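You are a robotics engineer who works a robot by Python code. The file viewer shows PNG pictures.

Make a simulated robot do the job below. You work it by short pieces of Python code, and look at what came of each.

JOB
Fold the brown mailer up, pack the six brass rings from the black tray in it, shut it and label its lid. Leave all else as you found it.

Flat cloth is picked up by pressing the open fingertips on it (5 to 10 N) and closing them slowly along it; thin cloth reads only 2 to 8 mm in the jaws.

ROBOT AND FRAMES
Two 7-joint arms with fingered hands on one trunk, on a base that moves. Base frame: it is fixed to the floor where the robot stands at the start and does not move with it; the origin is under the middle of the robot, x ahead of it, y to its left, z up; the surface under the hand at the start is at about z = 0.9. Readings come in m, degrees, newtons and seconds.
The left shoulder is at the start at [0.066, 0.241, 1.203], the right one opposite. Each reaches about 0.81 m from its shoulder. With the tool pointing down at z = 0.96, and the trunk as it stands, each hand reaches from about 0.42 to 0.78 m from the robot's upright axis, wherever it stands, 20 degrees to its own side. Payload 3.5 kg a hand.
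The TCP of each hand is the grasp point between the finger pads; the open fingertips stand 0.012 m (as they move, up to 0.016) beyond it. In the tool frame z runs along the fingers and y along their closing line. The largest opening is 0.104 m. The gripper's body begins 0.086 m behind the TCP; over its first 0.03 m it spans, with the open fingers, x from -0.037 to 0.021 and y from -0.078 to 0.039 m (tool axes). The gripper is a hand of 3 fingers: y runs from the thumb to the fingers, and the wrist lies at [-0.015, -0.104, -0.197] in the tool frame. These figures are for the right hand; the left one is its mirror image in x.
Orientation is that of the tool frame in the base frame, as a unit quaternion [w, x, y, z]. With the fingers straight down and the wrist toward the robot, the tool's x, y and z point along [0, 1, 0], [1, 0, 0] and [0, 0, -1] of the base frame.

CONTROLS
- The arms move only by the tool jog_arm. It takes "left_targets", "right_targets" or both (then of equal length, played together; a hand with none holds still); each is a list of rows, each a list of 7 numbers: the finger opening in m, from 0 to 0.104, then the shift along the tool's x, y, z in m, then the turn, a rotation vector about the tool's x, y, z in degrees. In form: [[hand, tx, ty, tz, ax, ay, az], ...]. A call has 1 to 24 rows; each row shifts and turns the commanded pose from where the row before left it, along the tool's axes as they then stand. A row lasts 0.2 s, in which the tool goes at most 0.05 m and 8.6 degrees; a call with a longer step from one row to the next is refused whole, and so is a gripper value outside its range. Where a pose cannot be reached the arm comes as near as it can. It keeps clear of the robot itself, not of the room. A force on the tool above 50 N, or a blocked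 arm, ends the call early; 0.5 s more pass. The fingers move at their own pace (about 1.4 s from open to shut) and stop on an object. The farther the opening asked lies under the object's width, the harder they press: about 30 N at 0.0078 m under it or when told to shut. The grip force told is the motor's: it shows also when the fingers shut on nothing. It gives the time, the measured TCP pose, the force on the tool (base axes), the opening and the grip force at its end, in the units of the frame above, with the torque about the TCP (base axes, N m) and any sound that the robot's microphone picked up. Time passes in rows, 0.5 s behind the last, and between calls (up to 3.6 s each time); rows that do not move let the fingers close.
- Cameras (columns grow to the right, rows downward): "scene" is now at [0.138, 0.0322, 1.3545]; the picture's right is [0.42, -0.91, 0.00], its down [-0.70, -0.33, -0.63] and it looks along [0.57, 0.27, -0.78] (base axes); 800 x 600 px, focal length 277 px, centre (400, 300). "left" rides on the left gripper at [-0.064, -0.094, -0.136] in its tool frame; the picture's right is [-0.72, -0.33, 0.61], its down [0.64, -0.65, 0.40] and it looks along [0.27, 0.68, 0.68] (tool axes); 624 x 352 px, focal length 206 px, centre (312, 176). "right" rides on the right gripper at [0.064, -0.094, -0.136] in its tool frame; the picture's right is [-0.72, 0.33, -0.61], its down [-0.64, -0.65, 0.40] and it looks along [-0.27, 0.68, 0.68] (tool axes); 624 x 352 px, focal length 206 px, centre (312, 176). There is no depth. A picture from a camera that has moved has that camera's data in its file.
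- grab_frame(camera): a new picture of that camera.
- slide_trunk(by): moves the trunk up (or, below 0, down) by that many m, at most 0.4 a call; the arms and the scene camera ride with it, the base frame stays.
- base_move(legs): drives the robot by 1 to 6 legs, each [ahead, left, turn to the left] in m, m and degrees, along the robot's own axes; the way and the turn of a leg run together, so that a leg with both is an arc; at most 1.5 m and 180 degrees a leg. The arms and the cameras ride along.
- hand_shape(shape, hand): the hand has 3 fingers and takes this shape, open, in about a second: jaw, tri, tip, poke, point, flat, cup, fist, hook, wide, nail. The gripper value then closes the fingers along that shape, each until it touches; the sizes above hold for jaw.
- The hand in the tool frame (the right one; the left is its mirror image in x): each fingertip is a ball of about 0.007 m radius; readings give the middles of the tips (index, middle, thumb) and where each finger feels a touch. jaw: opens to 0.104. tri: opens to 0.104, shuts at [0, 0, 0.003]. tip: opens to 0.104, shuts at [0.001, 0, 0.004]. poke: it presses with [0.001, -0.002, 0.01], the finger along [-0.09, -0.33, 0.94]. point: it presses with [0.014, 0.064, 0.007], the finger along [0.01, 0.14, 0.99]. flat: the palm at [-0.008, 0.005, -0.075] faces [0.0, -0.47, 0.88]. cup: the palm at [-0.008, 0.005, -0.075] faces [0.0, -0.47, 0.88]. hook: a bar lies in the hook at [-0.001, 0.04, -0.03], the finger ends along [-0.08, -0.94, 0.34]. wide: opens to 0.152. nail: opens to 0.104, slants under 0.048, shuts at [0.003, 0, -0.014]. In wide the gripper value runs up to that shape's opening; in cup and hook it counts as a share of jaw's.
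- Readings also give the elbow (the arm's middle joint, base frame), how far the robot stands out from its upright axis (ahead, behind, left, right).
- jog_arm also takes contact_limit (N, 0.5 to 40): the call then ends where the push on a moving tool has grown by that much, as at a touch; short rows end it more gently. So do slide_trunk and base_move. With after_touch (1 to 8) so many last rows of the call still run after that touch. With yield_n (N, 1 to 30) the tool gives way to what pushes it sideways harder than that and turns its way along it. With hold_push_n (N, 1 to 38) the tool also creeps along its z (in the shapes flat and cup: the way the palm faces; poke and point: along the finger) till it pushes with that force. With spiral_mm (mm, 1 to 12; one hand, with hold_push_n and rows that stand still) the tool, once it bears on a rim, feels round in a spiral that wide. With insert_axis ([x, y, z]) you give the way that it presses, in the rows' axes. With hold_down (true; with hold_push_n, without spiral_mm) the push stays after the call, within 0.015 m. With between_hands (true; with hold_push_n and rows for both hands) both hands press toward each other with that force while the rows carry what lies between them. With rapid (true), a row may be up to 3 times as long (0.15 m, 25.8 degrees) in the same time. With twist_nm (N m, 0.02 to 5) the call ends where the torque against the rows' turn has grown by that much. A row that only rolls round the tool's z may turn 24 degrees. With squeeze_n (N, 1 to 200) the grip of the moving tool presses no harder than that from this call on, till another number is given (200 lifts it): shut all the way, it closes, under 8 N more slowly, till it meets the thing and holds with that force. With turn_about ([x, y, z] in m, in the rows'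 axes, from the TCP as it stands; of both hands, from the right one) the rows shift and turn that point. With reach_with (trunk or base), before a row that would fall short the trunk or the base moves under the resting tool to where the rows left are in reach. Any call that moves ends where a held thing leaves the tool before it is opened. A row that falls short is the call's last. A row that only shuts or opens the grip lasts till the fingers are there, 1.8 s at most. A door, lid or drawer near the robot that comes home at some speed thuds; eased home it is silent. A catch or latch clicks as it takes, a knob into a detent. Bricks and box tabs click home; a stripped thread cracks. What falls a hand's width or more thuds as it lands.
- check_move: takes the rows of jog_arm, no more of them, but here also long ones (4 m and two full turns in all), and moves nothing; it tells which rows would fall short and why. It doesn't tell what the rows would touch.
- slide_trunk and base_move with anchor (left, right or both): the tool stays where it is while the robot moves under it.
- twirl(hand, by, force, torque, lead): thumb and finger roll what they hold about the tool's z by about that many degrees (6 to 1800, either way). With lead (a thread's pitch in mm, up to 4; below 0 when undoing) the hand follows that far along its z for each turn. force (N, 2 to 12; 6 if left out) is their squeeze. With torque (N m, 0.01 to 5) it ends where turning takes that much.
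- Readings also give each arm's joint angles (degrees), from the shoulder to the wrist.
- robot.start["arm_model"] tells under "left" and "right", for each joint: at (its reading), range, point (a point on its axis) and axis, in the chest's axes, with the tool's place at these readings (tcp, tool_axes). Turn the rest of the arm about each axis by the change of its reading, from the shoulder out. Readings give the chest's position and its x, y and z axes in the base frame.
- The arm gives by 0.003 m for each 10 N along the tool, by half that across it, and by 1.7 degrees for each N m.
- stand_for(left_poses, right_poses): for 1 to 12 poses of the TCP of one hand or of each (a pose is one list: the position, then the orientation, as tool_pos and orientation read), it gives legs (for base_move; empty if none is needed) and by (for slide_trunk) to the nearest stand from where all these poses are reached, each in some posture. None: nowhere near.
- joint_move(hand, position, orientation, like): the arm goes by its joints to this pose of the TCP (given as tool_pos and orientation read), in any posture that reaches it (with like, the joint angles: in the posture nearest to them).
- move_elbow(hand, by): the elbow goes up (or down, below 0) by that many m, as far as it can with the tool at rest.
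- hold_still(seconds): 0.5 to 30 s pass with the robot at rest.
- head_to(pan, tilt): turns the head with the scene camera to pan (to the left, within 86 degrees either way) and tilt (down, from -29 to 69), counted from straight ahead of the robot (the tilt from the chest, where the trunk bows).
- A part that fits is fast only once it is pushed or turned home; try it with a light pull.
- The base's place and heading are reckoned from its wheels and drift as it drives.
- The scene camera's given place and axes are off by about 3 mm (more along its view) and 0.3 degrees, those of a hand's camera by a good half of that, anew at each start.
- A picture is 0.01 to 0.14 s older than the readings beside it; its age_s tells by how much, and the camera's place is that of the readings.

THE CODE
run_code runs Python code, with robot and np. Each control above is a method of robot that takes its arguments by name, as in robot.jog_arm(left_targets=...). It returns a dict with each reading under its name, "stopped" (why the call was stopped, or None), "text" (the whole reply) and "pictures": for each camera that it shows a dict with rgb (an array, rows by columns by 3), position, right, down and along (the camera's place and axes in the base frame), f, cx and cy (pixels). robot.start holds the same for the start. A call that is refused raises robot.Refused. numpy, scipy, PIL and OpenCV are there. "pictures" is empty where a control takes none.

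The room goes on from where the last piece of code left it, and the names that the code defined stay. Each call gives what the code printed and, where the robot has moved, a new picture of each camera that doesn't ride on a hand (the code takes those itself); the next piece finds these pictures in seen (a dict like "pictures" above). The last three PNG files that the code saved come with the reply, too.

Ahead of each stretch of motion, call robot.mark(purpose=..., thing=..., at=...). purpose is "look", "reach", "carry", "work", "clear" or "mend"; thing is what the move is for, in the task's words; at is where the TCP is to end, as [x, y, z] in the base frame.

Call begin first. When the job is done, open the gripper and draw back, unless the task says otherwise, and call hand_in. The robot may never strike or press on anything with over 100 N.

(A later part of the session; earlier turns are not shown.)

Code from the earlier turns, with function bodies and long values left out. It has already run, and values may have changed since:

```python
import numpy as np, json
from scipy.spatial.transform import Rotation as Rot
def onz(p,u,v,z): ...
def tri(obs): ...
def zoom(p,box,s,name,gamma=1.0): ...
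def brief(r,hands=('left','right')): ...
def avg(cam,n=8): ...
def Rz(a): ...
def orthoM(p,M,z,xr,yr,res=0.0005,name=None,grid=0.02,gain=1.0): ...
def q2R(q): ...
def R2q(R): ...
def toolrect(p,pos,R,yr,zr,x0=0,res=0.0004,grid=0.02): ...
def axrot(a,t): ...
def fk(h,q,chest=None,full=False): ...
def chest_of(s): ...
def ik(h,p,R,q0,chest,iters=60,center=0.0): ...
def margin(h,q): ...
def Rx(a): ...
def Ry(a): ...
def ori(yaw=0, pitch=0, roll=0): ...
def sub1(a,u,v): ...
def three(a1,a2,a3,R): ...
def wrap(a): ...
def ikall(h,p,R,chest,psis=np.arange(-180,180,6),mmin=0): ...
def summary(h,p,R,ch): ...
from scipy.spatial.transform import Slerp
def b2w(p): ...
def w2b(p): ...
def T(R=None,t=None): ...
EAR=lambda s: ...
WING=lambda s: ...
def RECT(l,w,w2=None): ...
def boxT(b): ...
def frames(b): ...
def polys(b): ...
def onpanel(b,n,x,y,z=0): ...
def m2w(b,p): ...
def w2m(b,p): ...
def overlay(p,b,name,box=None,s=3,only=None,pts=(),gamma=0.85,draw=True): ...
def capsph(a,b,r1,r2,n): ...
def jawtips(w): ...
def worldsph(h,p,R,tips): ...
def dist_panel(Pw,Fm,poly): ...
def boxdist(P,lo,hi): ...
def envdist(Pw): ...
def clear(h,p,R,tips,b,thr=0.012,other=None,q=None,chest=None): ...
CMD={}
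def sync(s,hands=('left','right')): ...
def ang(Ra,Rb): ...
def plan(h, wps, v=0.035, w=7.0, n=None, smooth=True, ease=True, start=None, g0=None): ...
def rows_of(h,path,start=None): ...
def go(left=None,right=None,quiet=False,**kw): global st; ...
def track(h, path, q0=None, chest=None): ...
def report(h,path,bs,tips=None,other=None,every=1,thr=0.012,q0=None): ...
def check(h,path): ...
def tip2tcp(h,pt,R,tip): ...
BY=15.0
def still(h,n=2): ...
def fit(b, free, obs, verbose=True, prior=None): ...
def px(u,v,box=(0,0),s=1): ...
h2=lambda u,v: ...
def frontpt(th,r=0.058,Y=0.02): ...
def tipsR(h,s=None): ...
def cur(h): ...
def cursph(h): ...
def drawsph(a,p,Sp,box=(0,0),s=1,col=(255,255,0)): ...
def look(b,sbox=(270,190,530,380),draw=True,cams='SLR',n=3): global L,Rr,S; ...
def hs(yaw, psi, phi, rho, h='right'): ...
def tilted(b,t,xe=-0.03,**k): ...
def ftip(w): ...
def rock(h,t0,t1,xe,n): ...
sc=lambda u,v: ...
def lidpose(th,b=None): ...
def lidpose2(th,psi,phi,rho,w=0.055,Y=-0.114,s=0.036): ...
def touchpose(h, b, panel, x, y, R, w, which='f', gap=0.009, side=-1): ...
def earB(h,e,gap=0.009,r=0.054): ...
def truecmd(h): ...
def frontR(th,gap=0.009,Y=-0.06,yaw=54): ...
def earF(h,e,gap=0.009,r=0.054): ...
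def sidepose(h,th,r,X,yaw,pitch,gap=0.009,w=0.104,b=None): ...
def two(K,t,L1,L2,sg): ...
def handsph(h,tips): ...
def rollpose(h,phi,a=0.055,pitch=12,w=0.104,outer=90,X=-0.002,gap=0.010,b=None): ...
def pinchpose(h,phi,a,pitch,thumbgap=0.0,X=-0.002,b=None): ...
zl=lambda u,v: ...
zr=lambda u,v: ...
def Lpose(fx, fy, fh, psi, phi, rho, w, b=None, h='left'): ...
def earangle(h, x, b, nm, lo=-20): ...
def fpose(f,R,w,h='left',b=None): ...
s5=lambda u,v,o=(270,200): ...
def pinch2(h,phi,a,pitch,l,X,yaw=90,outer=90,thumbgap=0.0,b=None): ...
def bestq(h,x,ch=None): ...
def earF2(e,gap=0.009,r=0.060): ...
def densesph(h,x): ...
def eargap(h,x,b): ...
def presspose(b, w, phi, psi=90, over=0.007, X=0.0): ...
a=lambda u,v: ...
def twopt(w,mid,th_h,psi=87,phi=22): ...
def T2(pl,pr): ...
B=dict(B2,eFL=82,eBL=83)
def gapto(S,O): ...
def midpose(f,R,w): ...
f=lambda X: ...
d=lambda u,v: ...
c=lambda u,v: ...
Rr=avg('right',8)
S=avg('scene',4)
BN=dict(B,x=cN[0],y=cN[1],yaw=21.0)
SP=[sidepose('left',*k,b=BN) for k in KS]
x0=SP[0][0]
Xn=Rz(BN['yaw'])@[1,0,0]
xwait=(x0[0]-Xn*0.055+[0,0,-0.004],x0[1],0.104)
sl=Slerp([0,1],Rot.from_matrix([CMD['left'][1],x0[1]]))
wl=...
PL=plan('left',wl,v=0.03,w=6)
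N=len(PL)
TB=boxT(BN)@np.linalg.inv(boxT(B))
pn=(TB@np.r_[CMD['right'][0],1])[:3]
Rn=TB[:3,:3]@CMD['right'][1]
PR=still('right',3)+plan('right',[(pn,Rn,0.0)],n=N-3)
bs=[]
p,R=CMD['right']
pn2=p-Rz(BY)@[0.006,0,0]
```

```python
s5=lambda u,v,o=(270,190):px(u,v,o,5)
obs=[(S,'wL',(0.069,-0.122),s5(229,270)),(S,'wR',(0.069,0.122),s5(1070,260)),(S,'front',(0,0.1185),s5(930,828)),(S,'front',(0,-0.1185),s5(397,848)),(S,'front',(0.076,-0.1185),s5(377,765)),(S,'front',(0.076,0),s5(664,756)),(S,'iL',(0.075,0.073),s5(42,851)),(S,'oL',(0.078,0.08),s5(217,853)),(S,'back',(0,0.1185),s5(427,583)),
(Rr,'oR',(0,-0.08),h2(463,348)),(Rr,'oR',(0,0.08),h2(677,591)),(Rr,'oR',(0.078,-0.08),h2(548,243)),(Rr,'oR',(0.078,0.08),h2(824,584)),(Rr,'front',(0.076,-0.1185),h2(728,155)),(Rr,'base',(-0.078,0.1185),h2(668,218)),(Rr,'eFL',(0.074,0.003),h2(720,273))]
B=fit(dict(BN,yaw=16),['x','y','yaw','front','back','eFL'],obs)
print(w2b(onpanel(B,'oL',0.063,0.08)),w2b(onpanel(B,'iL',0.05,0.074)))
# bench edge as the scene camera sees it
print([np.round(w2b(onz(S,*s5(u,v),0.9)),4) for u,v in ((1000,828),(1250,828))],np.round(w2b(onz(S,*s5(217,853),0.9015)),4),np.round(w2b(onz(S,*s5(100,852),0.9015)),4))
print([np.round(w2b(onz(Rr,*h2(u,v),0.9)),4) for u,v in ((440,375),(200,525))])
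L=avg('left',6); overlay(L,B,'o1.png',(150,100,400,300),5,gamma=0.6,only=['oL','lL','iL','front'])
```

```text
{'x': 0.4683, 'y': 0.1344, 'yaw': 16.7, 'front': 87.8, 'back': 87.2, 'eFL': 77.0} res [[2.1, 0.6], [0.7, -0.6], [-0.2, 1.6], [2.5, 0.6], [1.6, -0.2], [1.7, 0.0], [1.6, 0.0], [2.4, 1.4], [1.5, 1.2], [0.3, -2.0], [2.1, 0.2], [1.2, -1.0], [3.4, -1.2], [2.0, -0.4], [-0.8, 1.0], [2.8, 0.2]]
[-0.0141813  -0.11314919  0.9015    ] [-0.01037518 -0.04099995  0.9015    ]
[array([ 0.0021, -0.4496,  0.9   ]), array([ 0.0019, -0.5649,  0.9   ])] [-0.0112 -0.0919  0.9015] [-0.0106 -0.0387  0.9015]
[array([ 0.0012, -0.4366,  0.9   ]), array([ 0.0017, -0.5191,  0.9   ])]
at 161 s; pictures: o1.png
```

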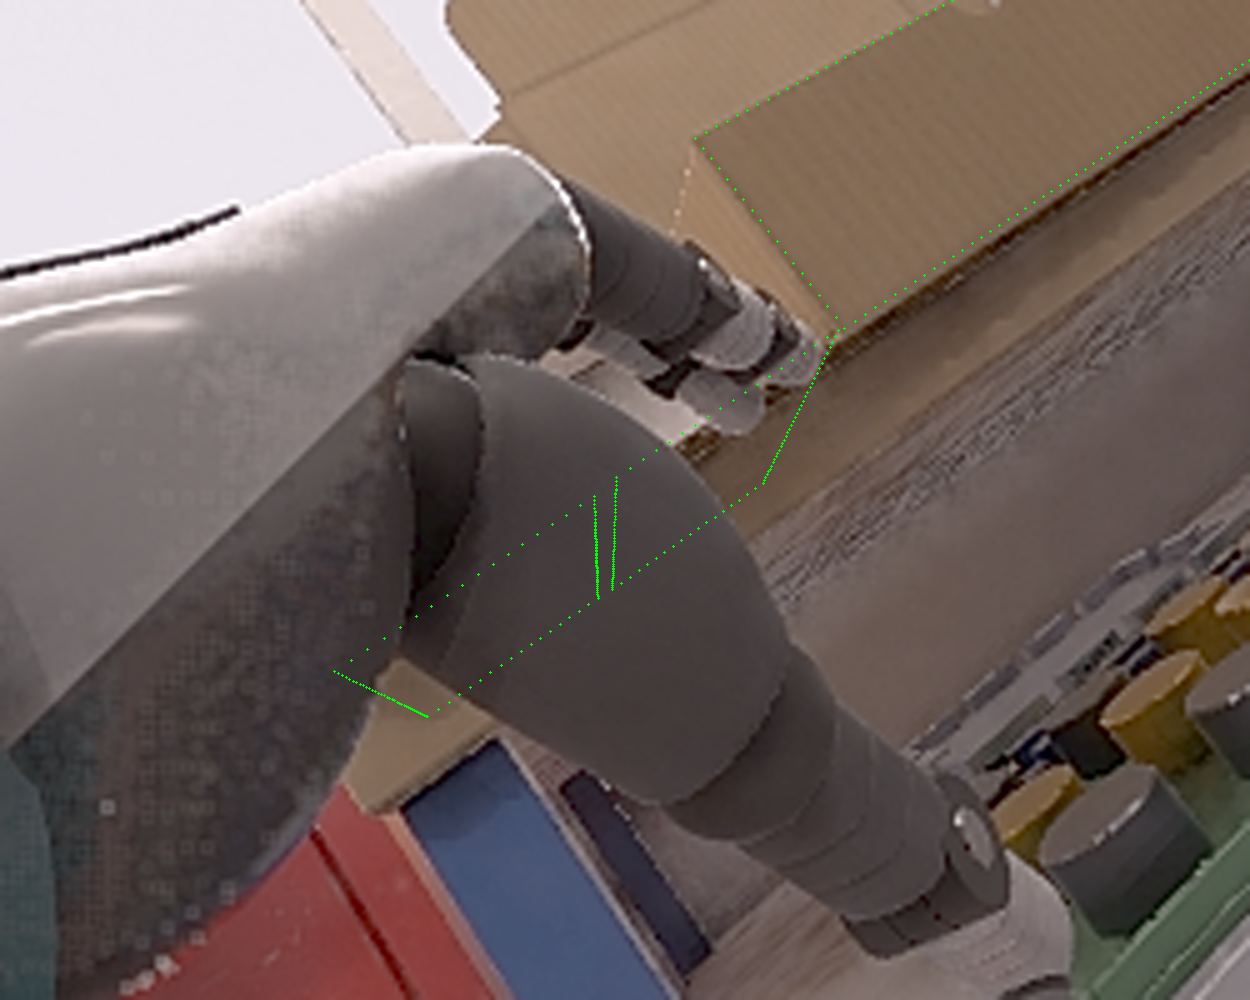

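```python
p,R=CMD['right']
dX=-Rz(BY)@[0.014,0,0]
P0=plan('right',[(p+dX,Rz(2)@R,0.0)],n=3,ease=False)
Bq=dict(B,x=B['x']+dX[0],y=B['y']+dX[1]); Rh=ori(B['yaw']+86,0)
wps=[(p+dX+[0,0,0.004],Rz(0)@R,0.030),(m2w(Bq,[-0.004,-0.116,0.098]),ori(B['yaw']+94,0),0.044),(m2w(Bq,[0.0,-0.075,0.108]),ori(B['yaw']+88,0),0.062),(m2w(Bq,[0.0,-0.048,0.085]),Rh,0.07),(m2w(Bq,[0.0,-0.046,0.021]),Rh,0.07)]
P1=plan('right',wps[:1],n=2,ease=False,start=P0[-1][:2],g0=0.012); P2=plan('right',wps[1:],v=0.028,w=6,start=wps[0][:2],g0=0.030)
report('right',P1+P2,Bq,thr=0.008);
```

```text
0 ([58, 23, -54, 62, 91, -82, -81], 32) ['fing-eFR:6', 'thumb-oR:7', 'fing-iR:2']
1 ([57, 24, -54, 63, 90, -82, -79], 33) ['fing-iR:7']
2 ([58, 25, -53, 66, 90, -82, -75], 32) []
3 ([60, 27, -53, 71, 90, -82, -67], 32) []
4 ([60, 27, -53, 74, 88, -81, -61], 34) []
5 ([61, 25, -54, 76, 86, -78, -54], 36) []
6 ([61, 23, -55, 76, 84, -76, -49], 39) []
7 ([60, 21, -57, 75, 82, -73, -49], 42) []
8 ([58, 20, -57, 72, 81, -71, -51], 43) ['thumb-lR:3', 'thumb-iR:3']
9 ([57, 19, -58, 69, 81, -68, -54], 42) ['thumb-eFR:7', 'thumb-iR:3']
10 ([56, 19, -59, 67, 81, -67, -56], 41) ['fing-base:7', 'thumb-base:8', 'thumb-eFR:7', 'thumb-iR:3']
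at 161 s; pictures: none, as the robot has not moved
```

```python
wps[-2]=(m2w(Bq,[0.0,-0.043,0.085]),Rh,0.07); wps[-1]=(m2w(Bq,[0.0,-0.041,0.019]),Rh,0.07)
robot.mark(purpose='carry',thing='mailer, drawn to overhang the edge',at=list(map(float,p+dX)))
r=go(right=P0)
robot.mark(purpose='reach',thing='floor of the mailer, to hold it down',at=list(map(float,m2w(Bq,[0,-0.041,0.014]))))
P1=plan('right',wps[:1],n=2,ease=False,g0=0.012); P2=plan('right',wps[1:],v=0.028,w=6,start=wps[0][:2],g0=0.030)
r=go(right=P1+P2,squeeze_n=200)
if not r['stopped']:
    r=go(right=still('right',4),hold_push_n=16,hold_down=True)
look(Bq,(270,190,530,400),cams='SR',draw=False)
```

```text
t 162.1 stopped None
  right [0.4777, 0.0132, 0.9375] [-0.004, -0.273, 0.962, 0.016] F [-0.2, -0.2, 0.1] w 0.0084 gf 30.1 q [57.7, 23.4, -54.5, 61.5, 91.0, -82.4, -81.6] elb [0.3301, -0.2446, 1.151]
   right_touch : [[0.0052, 0.0064, 0.003], [-0.0101, 0.0039, 0.0018], [0.0016, -0.0042, 0.0022]]
   right joints allow a turn about the tool's z of : [180.0, -40.0]
   stops so far : 1, the hardest at 50 N
   err mm right [-0.5 -0.3 -0.1] 0.1
t 164.8 stopped None
  right [0.467, 0.0914, 0.9186] [0.002, -0.113, 0.994, -0.001] F [0.5, -0.6, 0.0] w 0.067 gf 0.0 q [55.3, 17.8, -57.9, 66.7, 79.6, -67.2, -55.8] elb [0.3209, -0.2168, 1.1331]
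   right joints allow a turn about the tool's z of : [180.0, -40.0]
   stops so far : 1, the hardest at 50 N
   err mm right [ 0.4 -0.1 -0.4] 0.3
t 166.2 stopped None
  right [0.4669, 0.0925, 0.9144] [0.003, -0.113, 0.994, 0.002] F [-1.2, -2.4, 17.4] w 0.0696 gf 0.1 q [54.9, 17.2, -57.8, 65.6, 79.5, -66.4, -56.8] elb [0.3214, -0.2148, 1.1321]
   left_mean force : [0.09, -0.08, 0.02]
   right_mean force : [-0.44, -1.23, 11.93]
   right_still pressing with : 16
   right_touch : [[0.0107, 0.0446, 0.0107], [-0.0084, 0.0406, 0.0104], [0.0044, -0.0487, 0.0108]]
   right joints allow a turn about the tool's z of : [180.0, -30.0]
   stops so far : 1, the hardest at 50 N
   err mm right [0. 0. 0.] 0.0
at 166 s; pictures: scene, o0.png, o2.png
```

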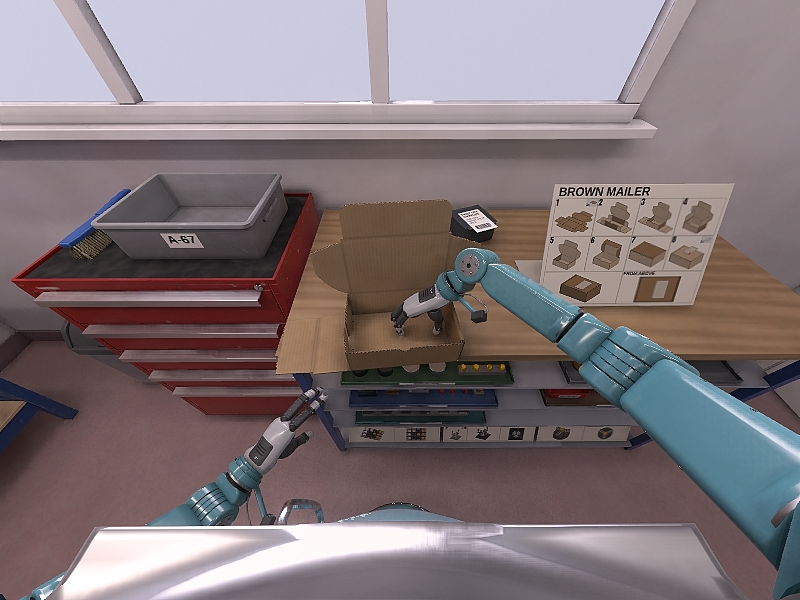

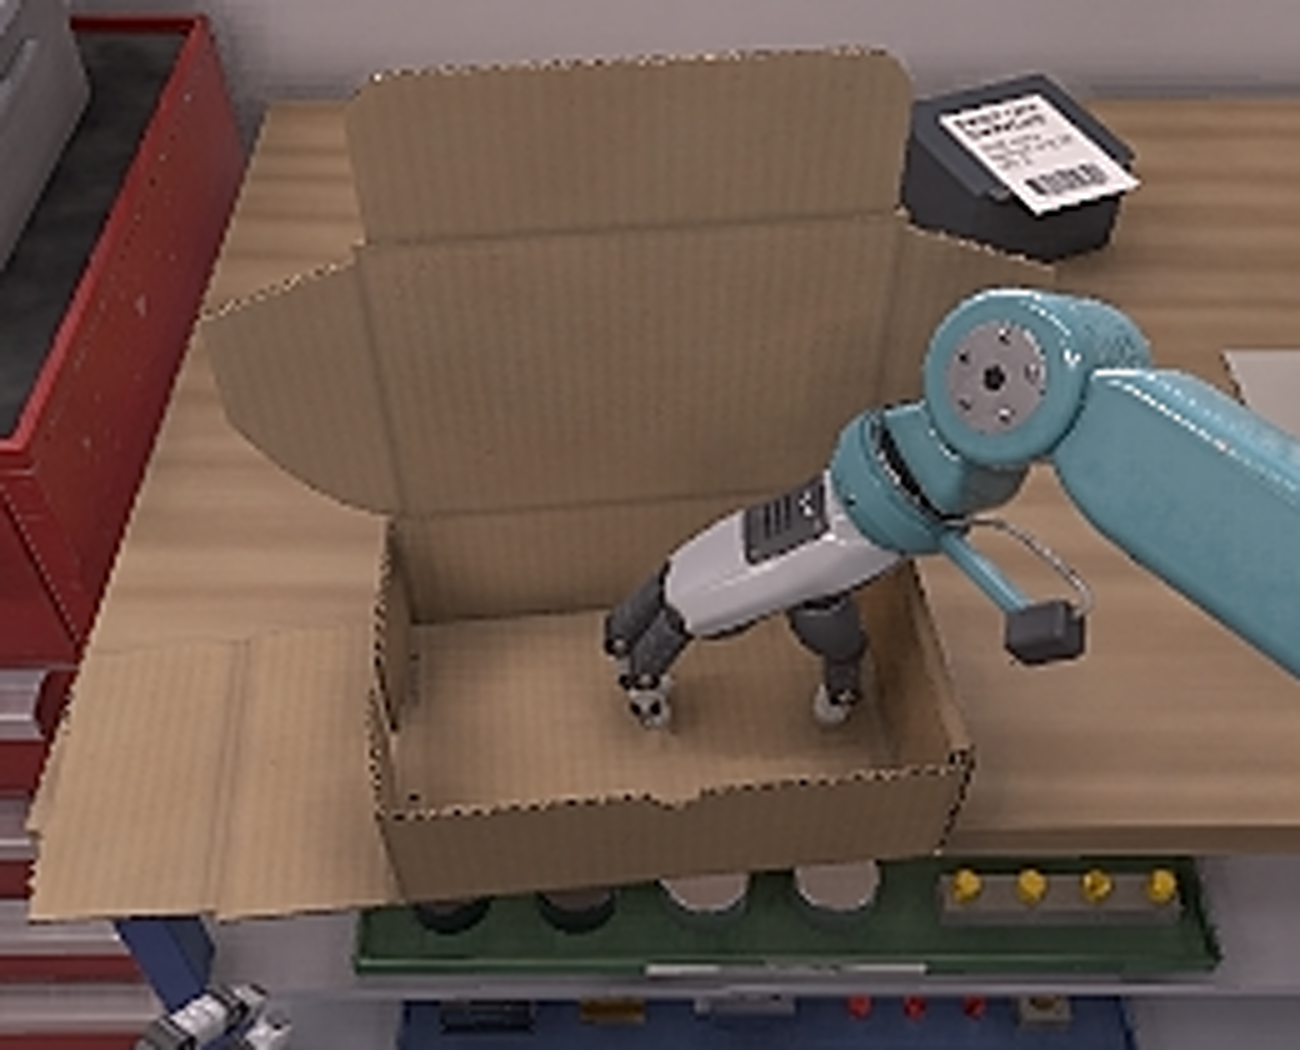

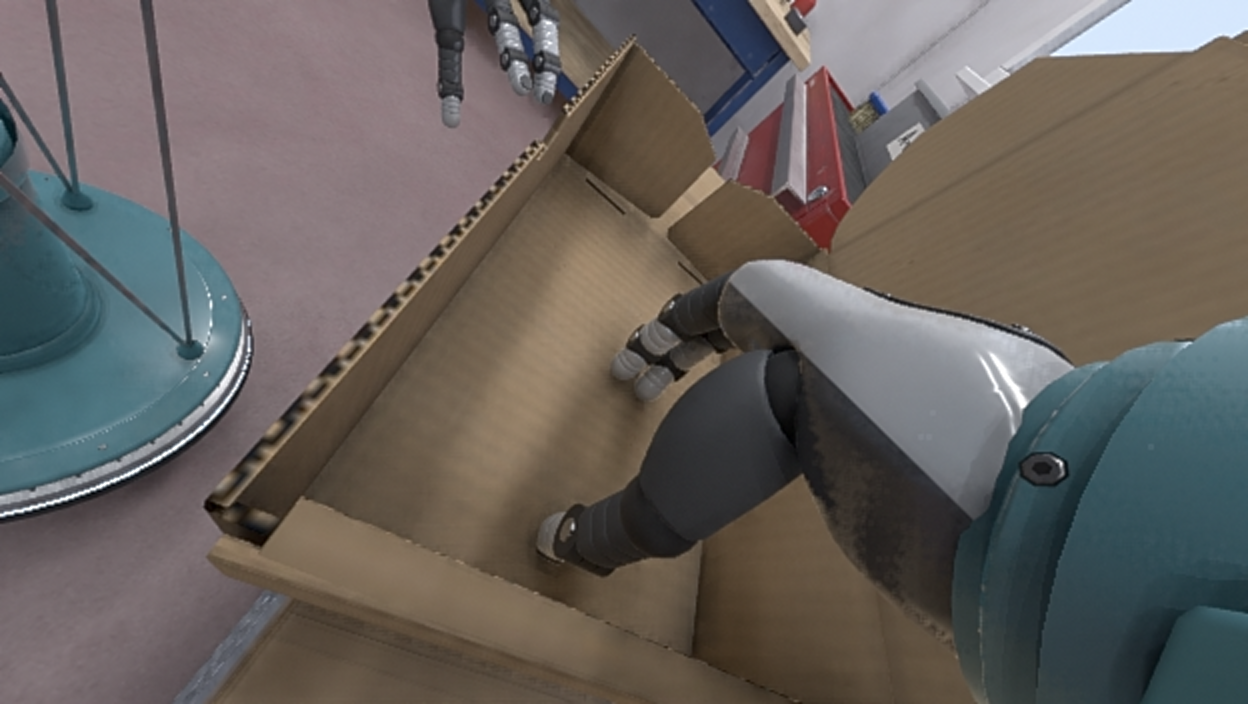

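```python
obs=[(S,'wL',(0.069,-0.122),s5(203,321)),(S,'wR',(0.069,0.122),s5(1055,268)),(S,'front',(0,0.1185),s5(935,852)),(S,'front',(0,-0.1185),s5(405,898)),(S,'front',(0.076,-0.1185),s5(383,817)),(S,'front',(0.076,0),s5(678,794)),(S,'iL',(0.075,0.073),s5(32,921)),(S,'oL',(0.078,0.08),s5(217,921)),(S,'back',(0,0.1185),s5(413,625)),
(Rr,'front',(0.076,0.1185),h2(215,503)),(Rr,'front',(0.076,-0.1185),h2(633,38)),(Rr,'base',(-0.078,0.1185),h2(566,154)),(Rr,'eFL',(0.074,0.003),h2(655,219)),(Rr,'eBL',(0.074,-0.003),h2(666,234)),(Rr,'eFL',(0.074,0.058),h2(716,160)),(Rr,'wL',(0.069,-0.122),h2(1035,58))]
B=fit(dict(Bq,yaw=20),['x','y','yaw','front','back','eFL','eBL'],obs)
print(w2b(onpanel(B,'oL',0.063,0.08)))
oth=cursph('right'); print(np.round(w2m(B,cur('right')[0]),4))
KS=[(0,.063,-.066,42,58,.014),(12,.066,-.065,43,56,.013),(25,.076,-.060,45,52,.012),(42,.10,-.054,52,44,.011),(60,.128,-.044,66,32,.010),(78,.14,-.028,81,20,.009),(94,.14,-.012,90,12,.009)]
SP=[sidepose('left',*k) for k in KS]
x0=SP[0][0]; Xn=Rz(B['yaw'])@[1,0,0]
print(np.round(w2m(B,CMD['left'][0]),3),np.round(w2m(B,x0[0]),3))
PA=plan('left',[(x0[0]-Xn*0.028-[0,0,0.008],x0[1],0.104),(x0[0]-[0,0,0.006],x0[1],0.104)],v=0.018)
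q=report('left',PA,B,other=oth)
q=report('left',[k[0] for k in SP],[k[1] for k in SP],other=oth,q0=q[-1])
```

```text
{'x': 0.4504, 'y': 0.1293, 'yaw': 20.5, 'front': 85.0, 'back': 88.7, 'eFL': 84.2, 'eBL': 83.3} res [[1.8, 0.9], [2.0, 1.0], [1.5, 0.6], [2.2, 0.7], [1.8, 1.7], [1.9, 1.2], [1.7, 0.7], [2.5, 0.3], [1.5, 0.5], [0.8, -0.6], [-0.6, 0.1], [-1.8, 2.0], [2.1, 1.0], [-0.7, -0.3], [0.2, -0.7], [0.2, 0.8]]
[-0.04469547 -0.11954     0.9015    ]
[ 0.0025 -0.0402  0.0144]
[-0.147  0.204 -0.062] [-0.099  0.206 -0.06 ]
0 ([-9, 39, -41, 80, 22, 49, 3], 56) []
1 ([-5, 39, -44, 78, 24, 49, 4], 60) []
2 ([-3, 39, -43, 76, 22, 48, 6], 61) ['fing-oL:0', 'fing-lL:2', 'fing-iL:2']
3 ([-2, 39, -44, 76, 23, 48, 6], 61) ['fing-oL:-3', 'fing-lL:-4', 'fing-iL:-4']
0 ([-3, 39, -43, 78, 23, 47, 6], 62) ['fing-oL:-6', 'fing-lL:-7', 'fing-iL:-6']
1 ([-4, 44, -42, 84, 24, 42, 6], 60) ['fing-oL:-2', 'fing-lL:-5', 'fing-iL:-6']
2 ([-4, 51, -43, 92, 28, 35, 7], 51) ['fing-oL:-3', 'fing-lL:-3', 'fing-iL:-6']
3 ([1, 64, -44, 103, 23, 25, 20], 40) ['fing-lL:7', 'fing-iL:-5']
4 ([33, 75, -64, 109, -18, 23, 73], 35) ['fing-iL:-4']
5 ([62, 67, -77, 103, -52, 41, 111], 40) ['fing-iL:-0']
6 ([74, 54, -82, 95, -60, 52, 119], 49) ['fing-iL:0']
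at 166 s; pictures: none, as the robot has not moved
```

```python
KS=[(0,.063,-.066,42,58,.014),(12,.066,-.065,43,56,.013),(25,.076,-.060,45,52,.012),(42,.10,-.054,52,45,.011),(60,.128,-.044,64,38,.011),(78,.14,-.028,77,35,.011),(94,.14,-.014,86,35,.011)]
SP=[sidepose('left',*k) for k in KS]
def roll1(phi,a,pitch,l,w,X=-0.010,yaw=88):
    bb=dict(B,oL=90,lL=l,iL=phi-l,eFL=90,eBL=90); return touchpose('left',bb,'iL',a,-X,ori(B['yaw']-yaw,pitch),w,gap=0.0085),bb
BL_=dict(B,eFL=90,eBL=90)
RP=[roll1(22,0.055,36,15,0.09),roll1(42,0.054,38,29,0.07)]+[pinch2('left',*k,b=BL_) for k in [(60,0.052,38,42,-0.01,89),(75,0.051,30,54,-0.01,90),(90,0.050,22,65,-0.01,90),(110,0.048,13,78,-0.01,90),(135,0.047,7,88,-0.01,90),(160,0.046,4,90,-0.01,90),(180,0.046,2,90,-0.01,90)]]
x0=SP[0][0]
PA=plan('left',[(x0[0]-Xn*0.028-[0,0,0.014],x0[1],0.104),(x0[0]-[0,0,0.013],x0[1],0.104)],v=0.018)
q=report('left',PA,B,other=oth)
q=report('left',[k[0] for k in SP+RP],[k[1] for k in SP+RP],other=oth,q0=q[-1],thr=0.008)
for k in SP[-2:]+RP: x=k[0]; t=jawtips(x[2])*[-1,1,1]; print(round(x[2],3),np.round(w2m(B,x[0]+x[1]@t[1]),3),np.round(w2m(B,x[0]+x[1]@t[2]),3))
```

```text
0 ([-9, 39, -41, 79, 22, 49, 3], 57) []
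1 ([-5, 39, -44, 76, 23, 50, 4], 61) []
2 ([-3, 38, -43, 74, 21, 49, 7], 60) ['fing-oL:5', 'fing-lL:7', 'fing-iL:7']
3 ([-1, 38, -45, 73, 22, 49, 7], 60) ['fing-oL:1', 'fing-lL:0', 'fing-iL:-0']
0 ([-3, 39, -43, 78, 23, 47, 6], 62) ['fing-oL:-6', 'fing-lL:-7', 'fing-iL:-6']
1 ([-4, 44, -42, 84, 24, 42, 6], 60) ['fing-oL:-2', 'fing-lL:-5', 'fing-iL:-6']
2 ([-4, 51, -43, 92, 28, 35, 7], 51) ['fing-oL:-3', 'fing-lL:-3', 'fing-iL:-6']
3 ([1, 64, -44, 102, 24, 27, 20], 41) ['fing-lL:7', 'fing-iL:-5']
4 ([24, 73, -58, 106, -2, 26, 55], 37) ['fing-iL:-0']
5 ([49, 68, -72, 99, -24, 37, 80], 44) ['fing-iL:2']
6 ([56, 57, -73, 89, -30, 46, 85], 54) ['fing-iL:2']
7 ([57, 51, -73, 84, -31, 49, 86], 60) ['fing-iL:-0']
8 ([55, 48, -71, 83, -32, 47, 86], 61) ['fing-iL:-0']
9 ([56, 45, -73, 81, -32, 47, 85], 63) ['thumb-eFL:6', 'thumb-oL:-0', 'thumb-lL:0', 'fing-iL:-0', 'thumb-iL:6']
10 ([62, 44, -79, 82, -40, 44, 94], 61) ['thumb-eFL:3', 'thumb-oL:-0', 'thumb-lL:3', 'fing-iL:-0']
11 ([68, 43, -85, 84, -49, 42, 105], 59) ['thumb-eFL:3', 'thumb-oL:-0', 'thumb-lL:7', 'fing-iL:-0']
12 ([75, 40, -94, 85, -57, 39, 115], 52) ['thumb-eFL:3', 'thumb-oL:-0', 'fing-iL:-0']
13 ([78, 38, -98, 84, -62, 40, 121], 48) ['thumb-eFL:3', 'thumb-oL:-0', 'fing-iL:-0']
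14 ([80, 37, -102, 84, -63, 39, 123], 44) ['thumb-eFL:3', 'thumb-oL:-0', 'fing-iL:-0']
15 ([80, 37, -102, 84, -66, 40, 125], 44) ['fing-eFL:4', 'thumb-eFL:3', 'fing-eBL:5', 'fing-oL:7', 'thumb-oL:-0', 'fing-iL:-0', 'thumb-iL:7']
0.104 [-0.028  0.165  0.136] [-0.061  0.258  0.068]
0.104 [-0.014  0.124  0.142] [-0.032  0.221  0.075]
0.09 [-0.002  0.108  0.141] [-0.015  0.193  0.08 ]
0.07 [-0.002  0.089  0.132] [-0.015  0.156  0.08 ]
0.053 [-0.002  0.076  0.118] [-0.013  0.13   0.077]
0.055 [-0.001  0.069  0.105] [-0.012  0.13   0.071]
0.055 [-0.001  0.065  0.091] [-0.012  0.13   0.066]
0.05 [-0.001  0.067  0.073] [-0.012  0.13   0.059]
0.04 [-0.001  0.075  0.053] [-0.012  0.13   0.047]
0.024 [-0.002  0.091  0.039] [-0.012  0.13   0.037]
0.009 [-0.001  0.106  0.033] [-0.012  0.13   0.034]
at 166 s; pictures: none, as the robot has not moved
```

```python
robot.mark(purpose='reach',thing='left side panel of the mailer',at=list(map(float,PA[-1][0])))
r=go(left=PA,quiet=True); print(r['stopped'],r['left_wrist_force'],r.get('left_touch'))
if not r['stopped']:
    Pw=plan('left',[k[0] for k in SP],v=0.018,w=5); print(len(Pw))
    robot.mark(purpose='work',thing='left side of the mailer, lifted upright',at=list(map(float,Pw[-1][0])))
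    r=go(left=Pw); brief(r,('right',))
look(SP[-1][1],(270,190,530,400),cams='SLR')
```

```text
None [-0.3, -0.1, -0.3] [None, [0.0105, 0.0718, -0.0248], None]
15
t 171.9 stopped None
  left [0.3643, 0.281, 1.0136] [0.286, 0.934, 0.207, 0.057] F [-0.8, 0.4, -0.1] w 0.1015 gf 0.1 q [62.9, 57.3, -82.1, 89.4, -25.8, 44.4, 84.2] elb [0.0407, 0.5214, 1.2171]
   left_touch : [[-0.0105, 0.0637, 0.0082], None, None]
   right_still pressing with : 16
   right_touch : [[0.0102, 0.0457, 0.0109], [-0.0081, 0.0405, 0.0114], [0.0046, -0.0444, 0.011]]
   left joints allow a turn about the tool's z of : [360.0, -250.0]
   stops so far : 1, the hardest at 50 N
   err mm left [ 1.5 -0.9  2.2] 1.3
t 171.9 stopped None
  right [0.4671, 0.0921, 0.9141] [0.003, -0.113, 0.994, 0.001] F [-0.7, 1.4, 16.4] w 0.066 gf 0.6 q [55.0, 17.1, -57.9, 65.5, 79.4, -66.4, -56.8] elb [0.3202, -0.2138, 1.1317]
   left_touch : [[-0.0105, 0.0637, 0.0082], None, None]
   right_still pressing with : 16
   right_touch : [[0.0102, 0.0457, 0.0109], [-0.0081, 0.0405, 0.0114], [0.0046, -0.0444, 0.011]]
   left joints allow a turn about the tool's z of : [360.0, -250.0]
   stops so far : 1, the hardest at 50 N
at 172 s; pictures: scene, o0.png, o1.png, o2.png
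```

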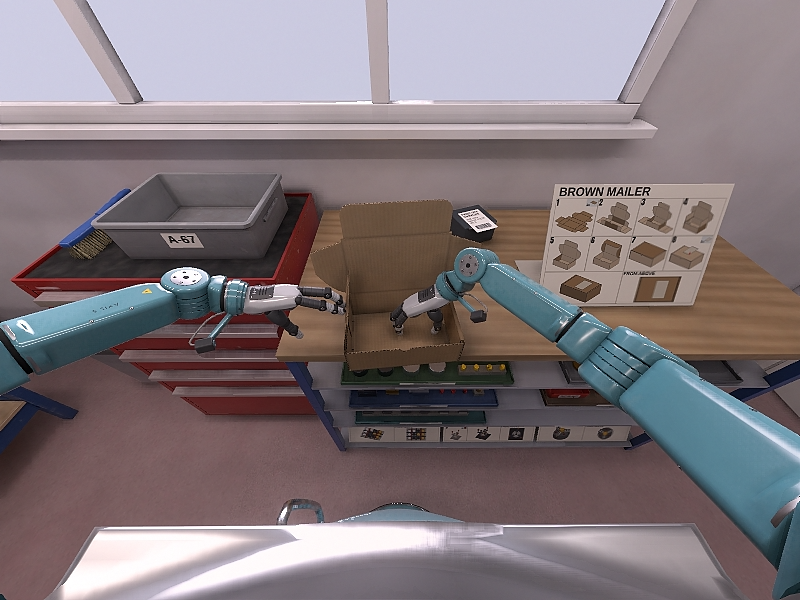

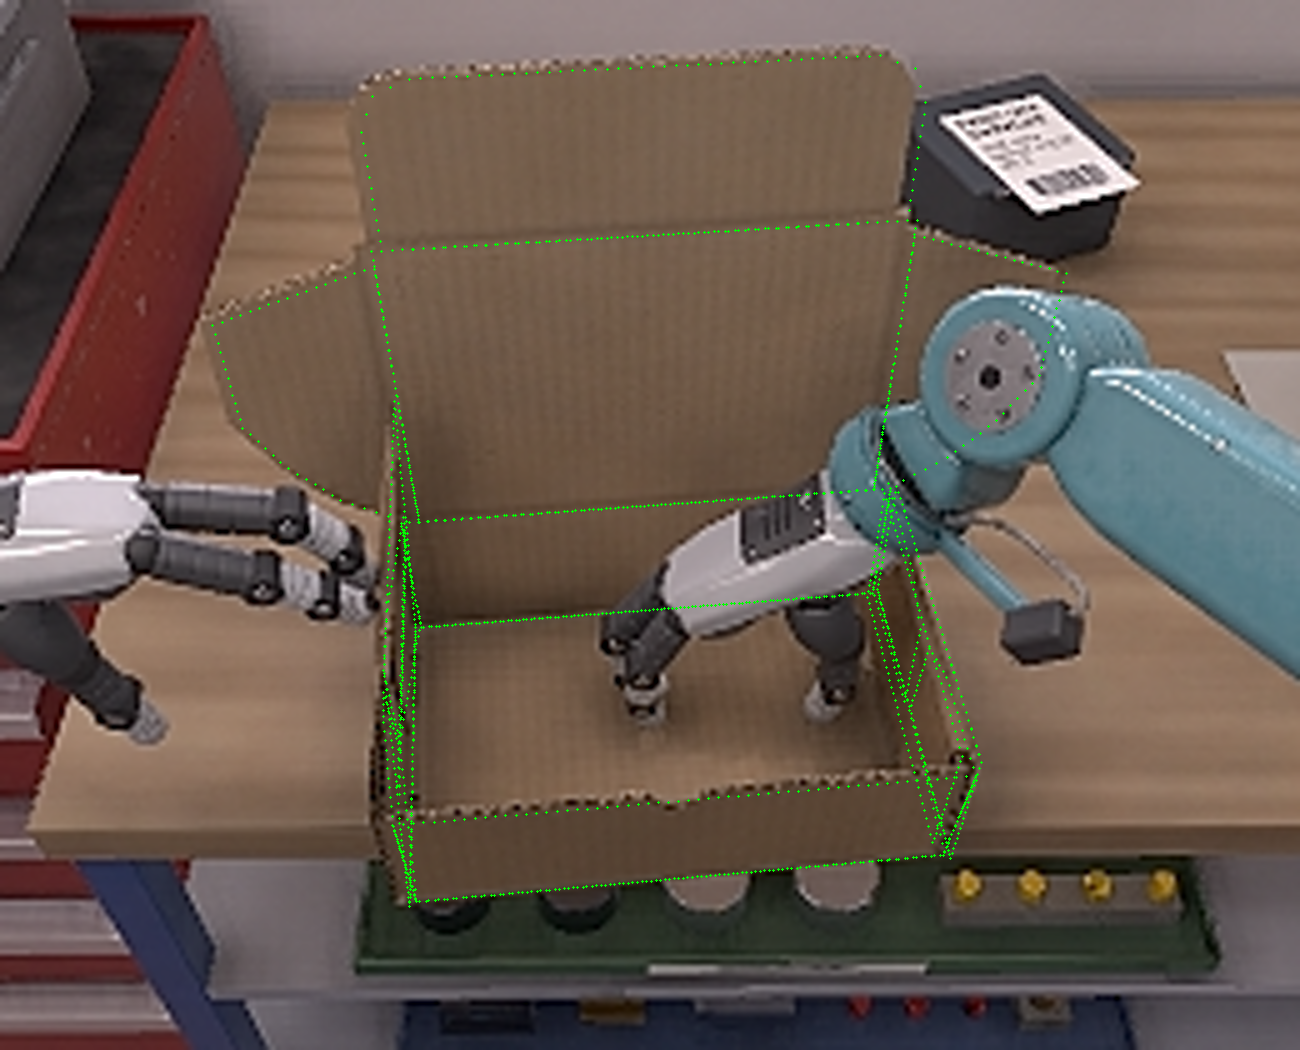

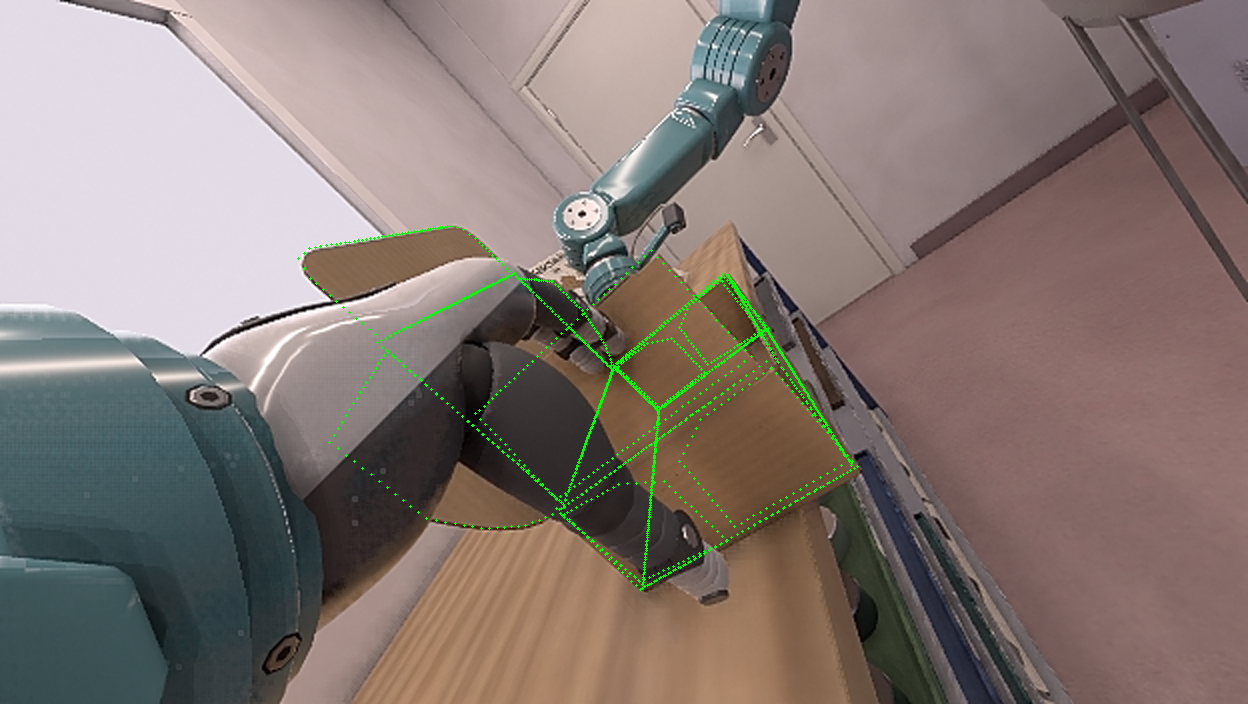

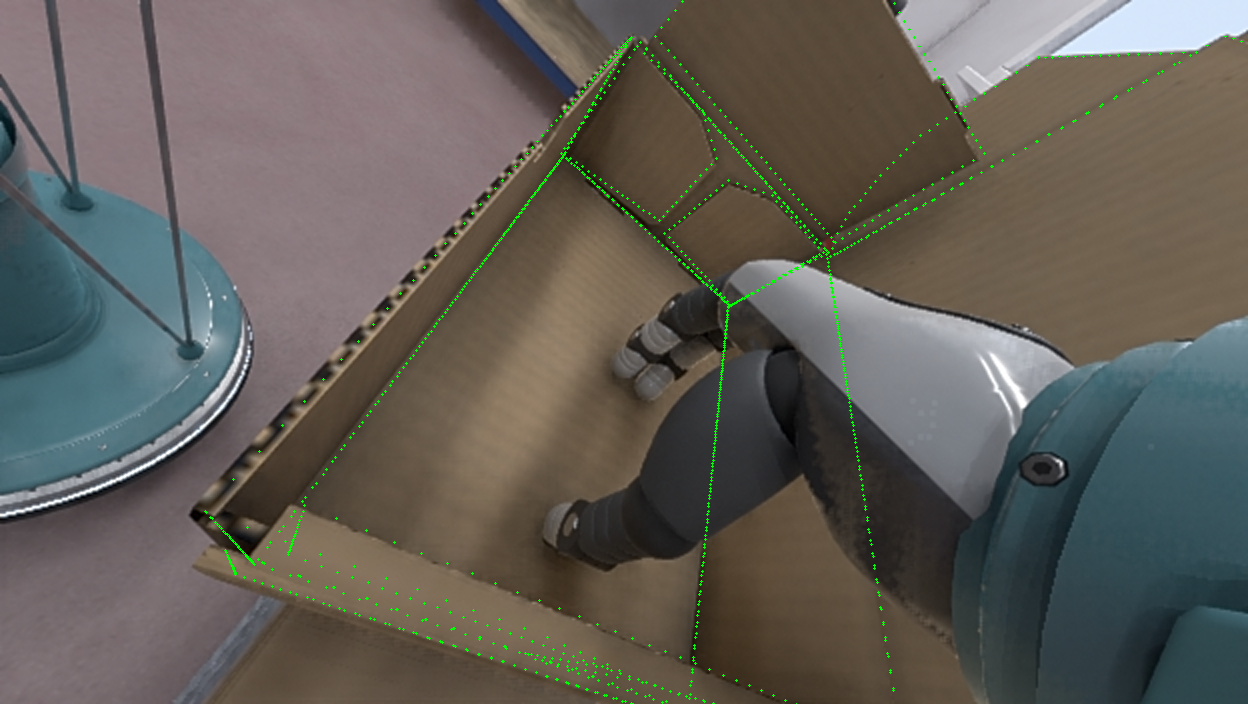

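```python
RP[2]=pinch2('left',60,0.052,40,42,-0.01,89,thumbgap=0.002,b=BL_)
Pw=plan('left',[k[0] for k in RP[:7]],v=0.011,w=4.5); print(len(Pw))
robot.mark(purpose='work',thing='left inner panel of the mailer',at=list(map(float,RP[-1][0][0])))
r=go(left=Pw[:8],squeeze_n=12,quiet=True); print(r['stopped'],r['left_wrist_force'])
if not r['stopped']: r=go(left=Pw[8:],contact_limit=14)
look(RP[6][1],(270,190,530,400),cams='L'); zoom(L,(290,150,440,310),7,'z2.png',0.7); zoom(Rr,(270,0,460,170),6,'z1.png',0.7)
```

```text
16
None [-3.5, 4.5, 3.2]
t 176.5 stopped None
  left [0.403, 0.2227, 0.9569] [0.053, 0.982, 0.181, 0.005] F [-3.0, 5.2, 5.4] w 0.0416 gf 11.0 q [87.4, 35.1, -112.4, 83.9, -48.9, 34.2, 115.9] elb [0.1572, 0.4663, 1.2668]
   left_touch : [[-0.0062, 0.02, 0.0064], [0.0149, 0.0235, 0.0104], [-0.0004, -0.0226, 0.0028]]
   right_still pressing with : 16
   right_touch : [[0.0091, 0.0461, 0.0112], [-0.0068, 0.0407, 0.0109], [0.0043, -0.0453, 0.0114]]
   left joints allow a turn about the tool's z of : [350.0, -30.0]
   stops so far : 1, the hardest at 50 N
   err mm left [0.3 1.8 3.7] 1.1
at 177 s; pictures: scene, o1.png, z2.png, z1.png
```

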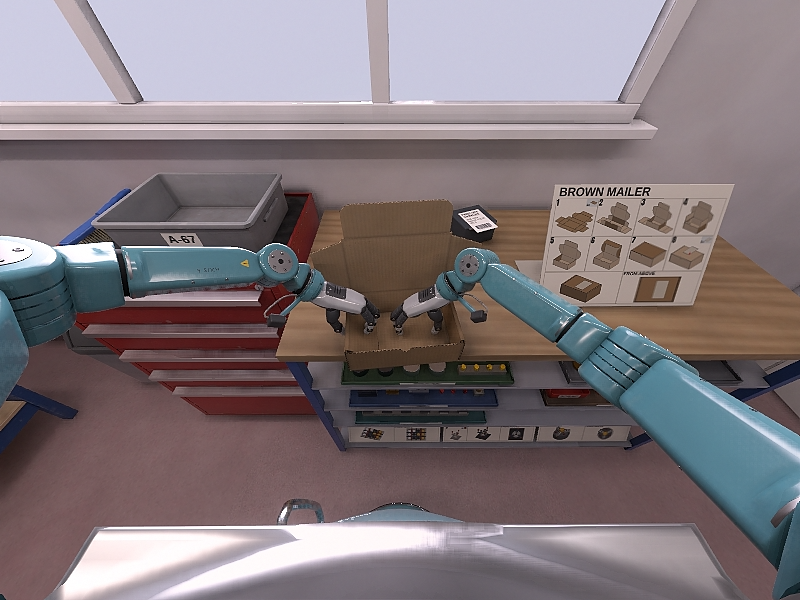

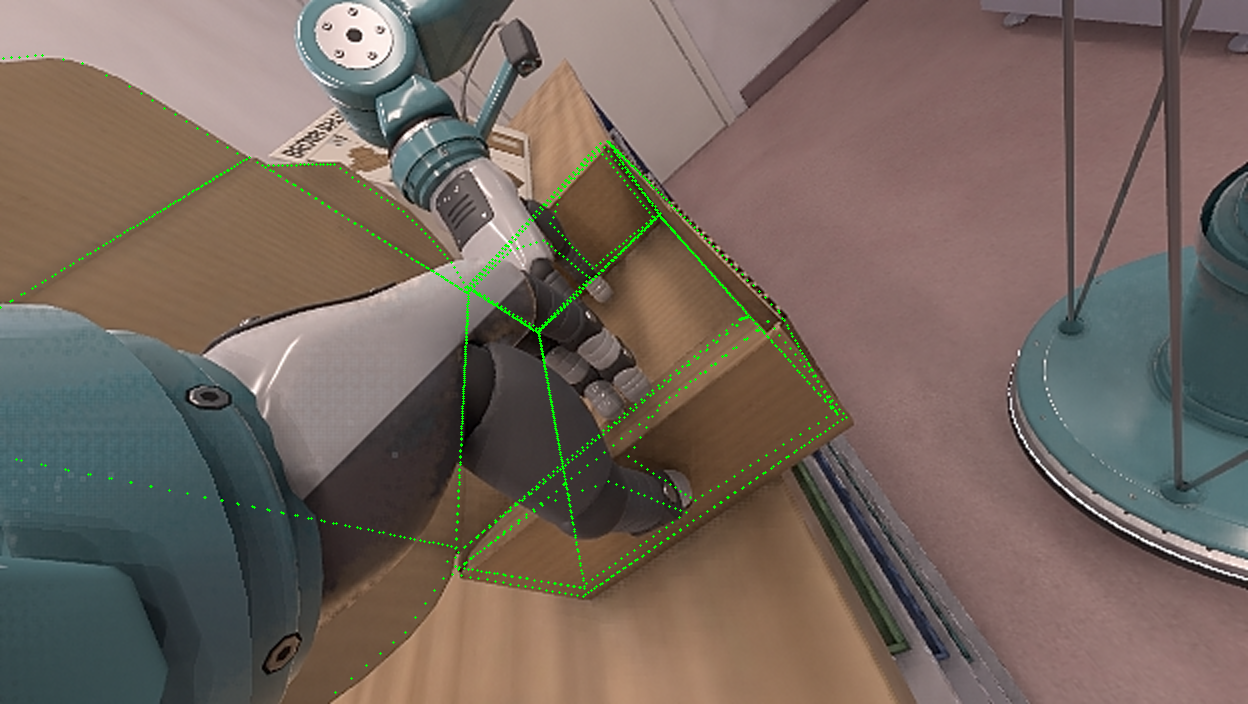

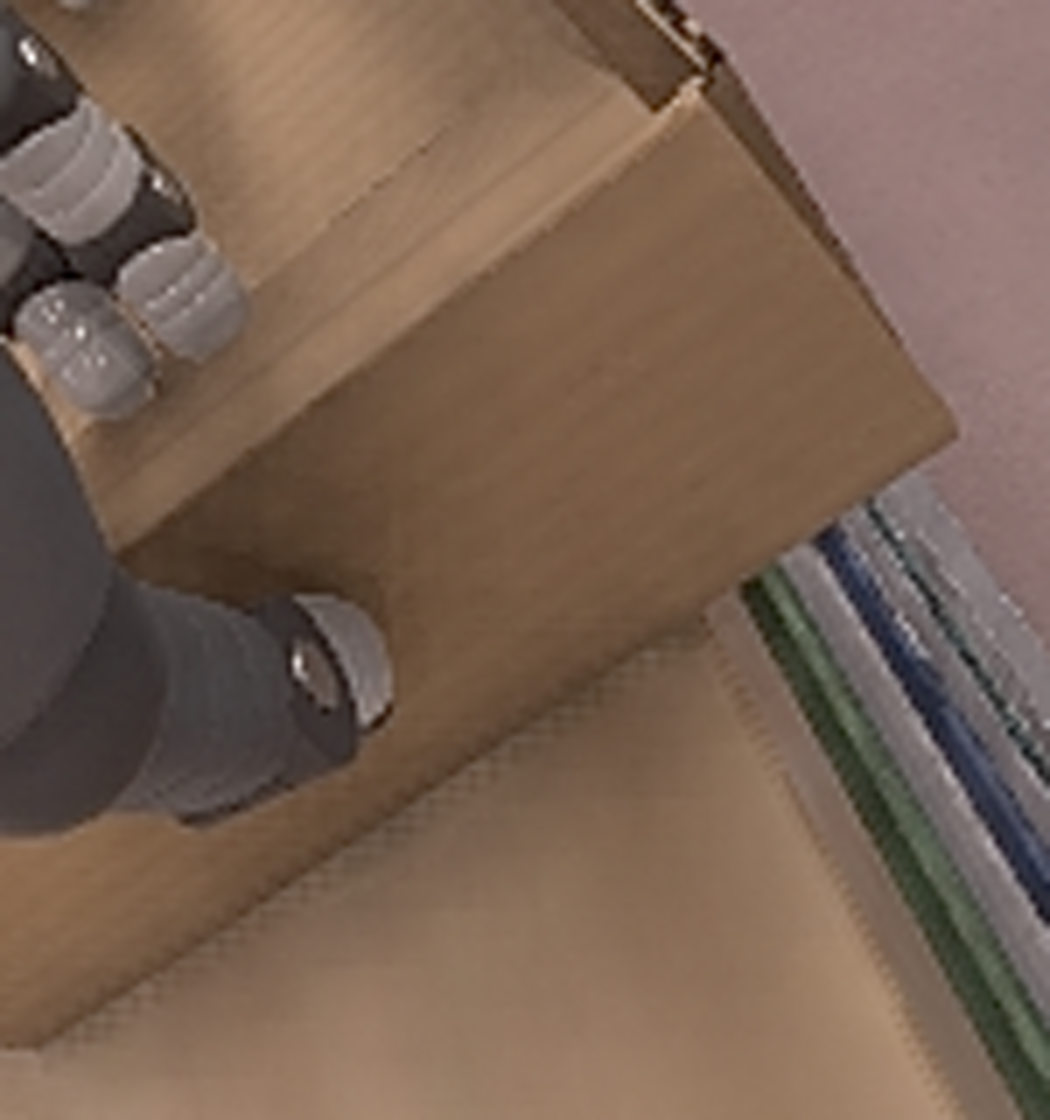

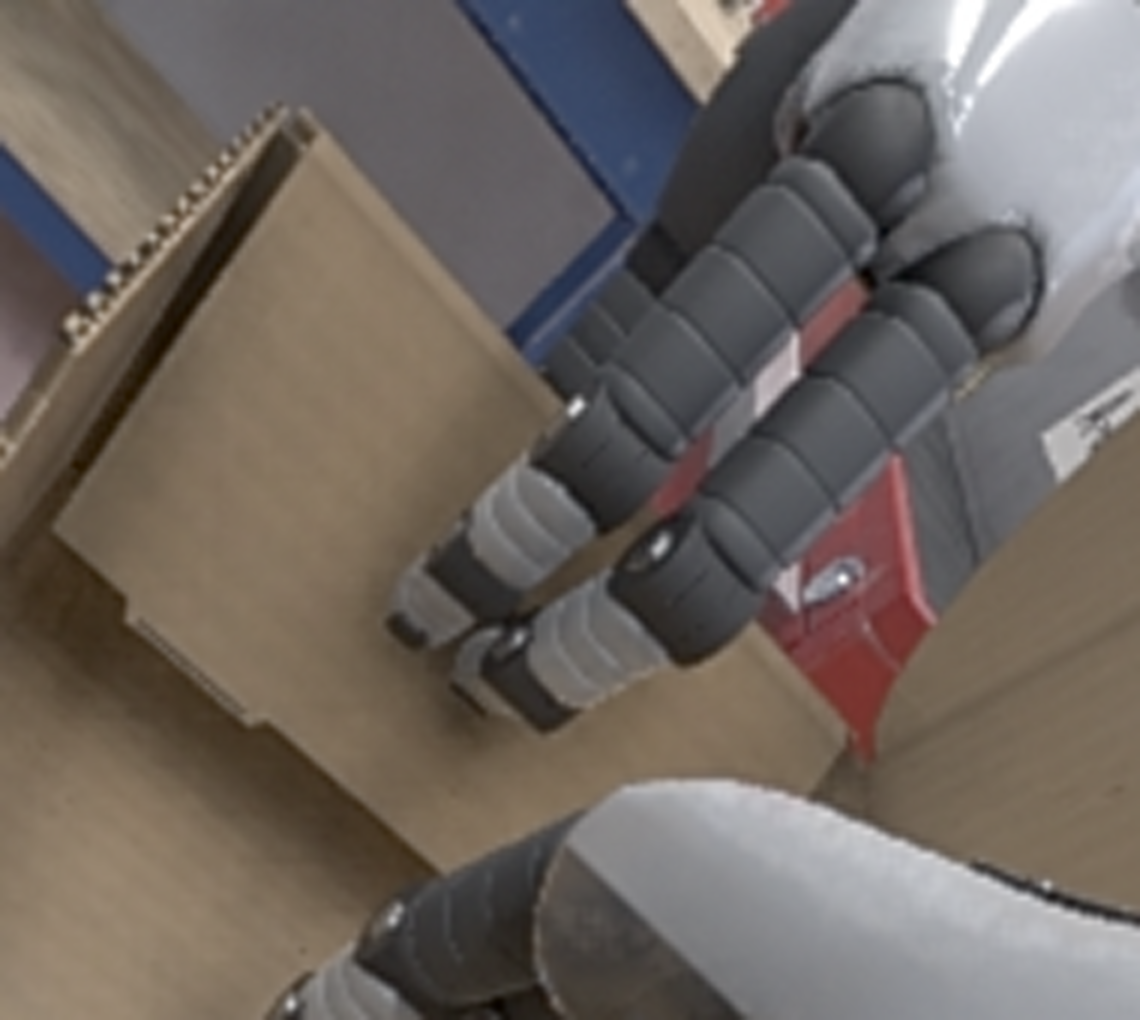

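```python
Yv=Rz(B['yaw'])@[0,1,0]
wps=[(k[0][0]+Yv*0.002,k[0][1],k[0][2]) for k in RP[7:]]; wps[-1]=(wps[-1][0],wps[-1][1],0.0)
Pw=plan('left',wps,v=0.005,w=3); print(len(Pw))
r=go(left=Pw+[Pw[-1]],contact_limit=14,squeeze_n=20)
look(RP[-1][1],(270,190,530,400),cams='S',draw=False); zoom(Rr,(250,0,460,190),6,'z1.png',0.7)
```

```text
6
t 178.3 stopped None
  left [0.3984, 0.2354, 0.9476] [0.016, 0.983, 0.181, -0.004] F [0.1, 0.6, 16.3] w 0.0262 gf 20.2 q [89.3, 34.1, -115.9, 83.2, -51.1, 34.8, 118.8] elb [0.1609, 0.4615, 1.2729]
   left_touch : [[-0.0067, 0.0122, 0.0039], [0.0111, 0.0122, 0.0035], [-0.0009, -0.0099, 0.0014]]
   right_still pressing with : 16
   right_touch : [[0.0098, 0.0464, 0.0117], [-0.0078, 0.0407, 0.0112], [0.0022, -0.0446, 0.0105]]
   left joints allow a turn about the tool's z of : [90.0, -20.0]
   stops so far : 1, the hardest at 50 N
   err mm left [ 1.7 -1.5 10.5] 0.9
at 178 s; pictures: scene, o0.png, z1.png
```

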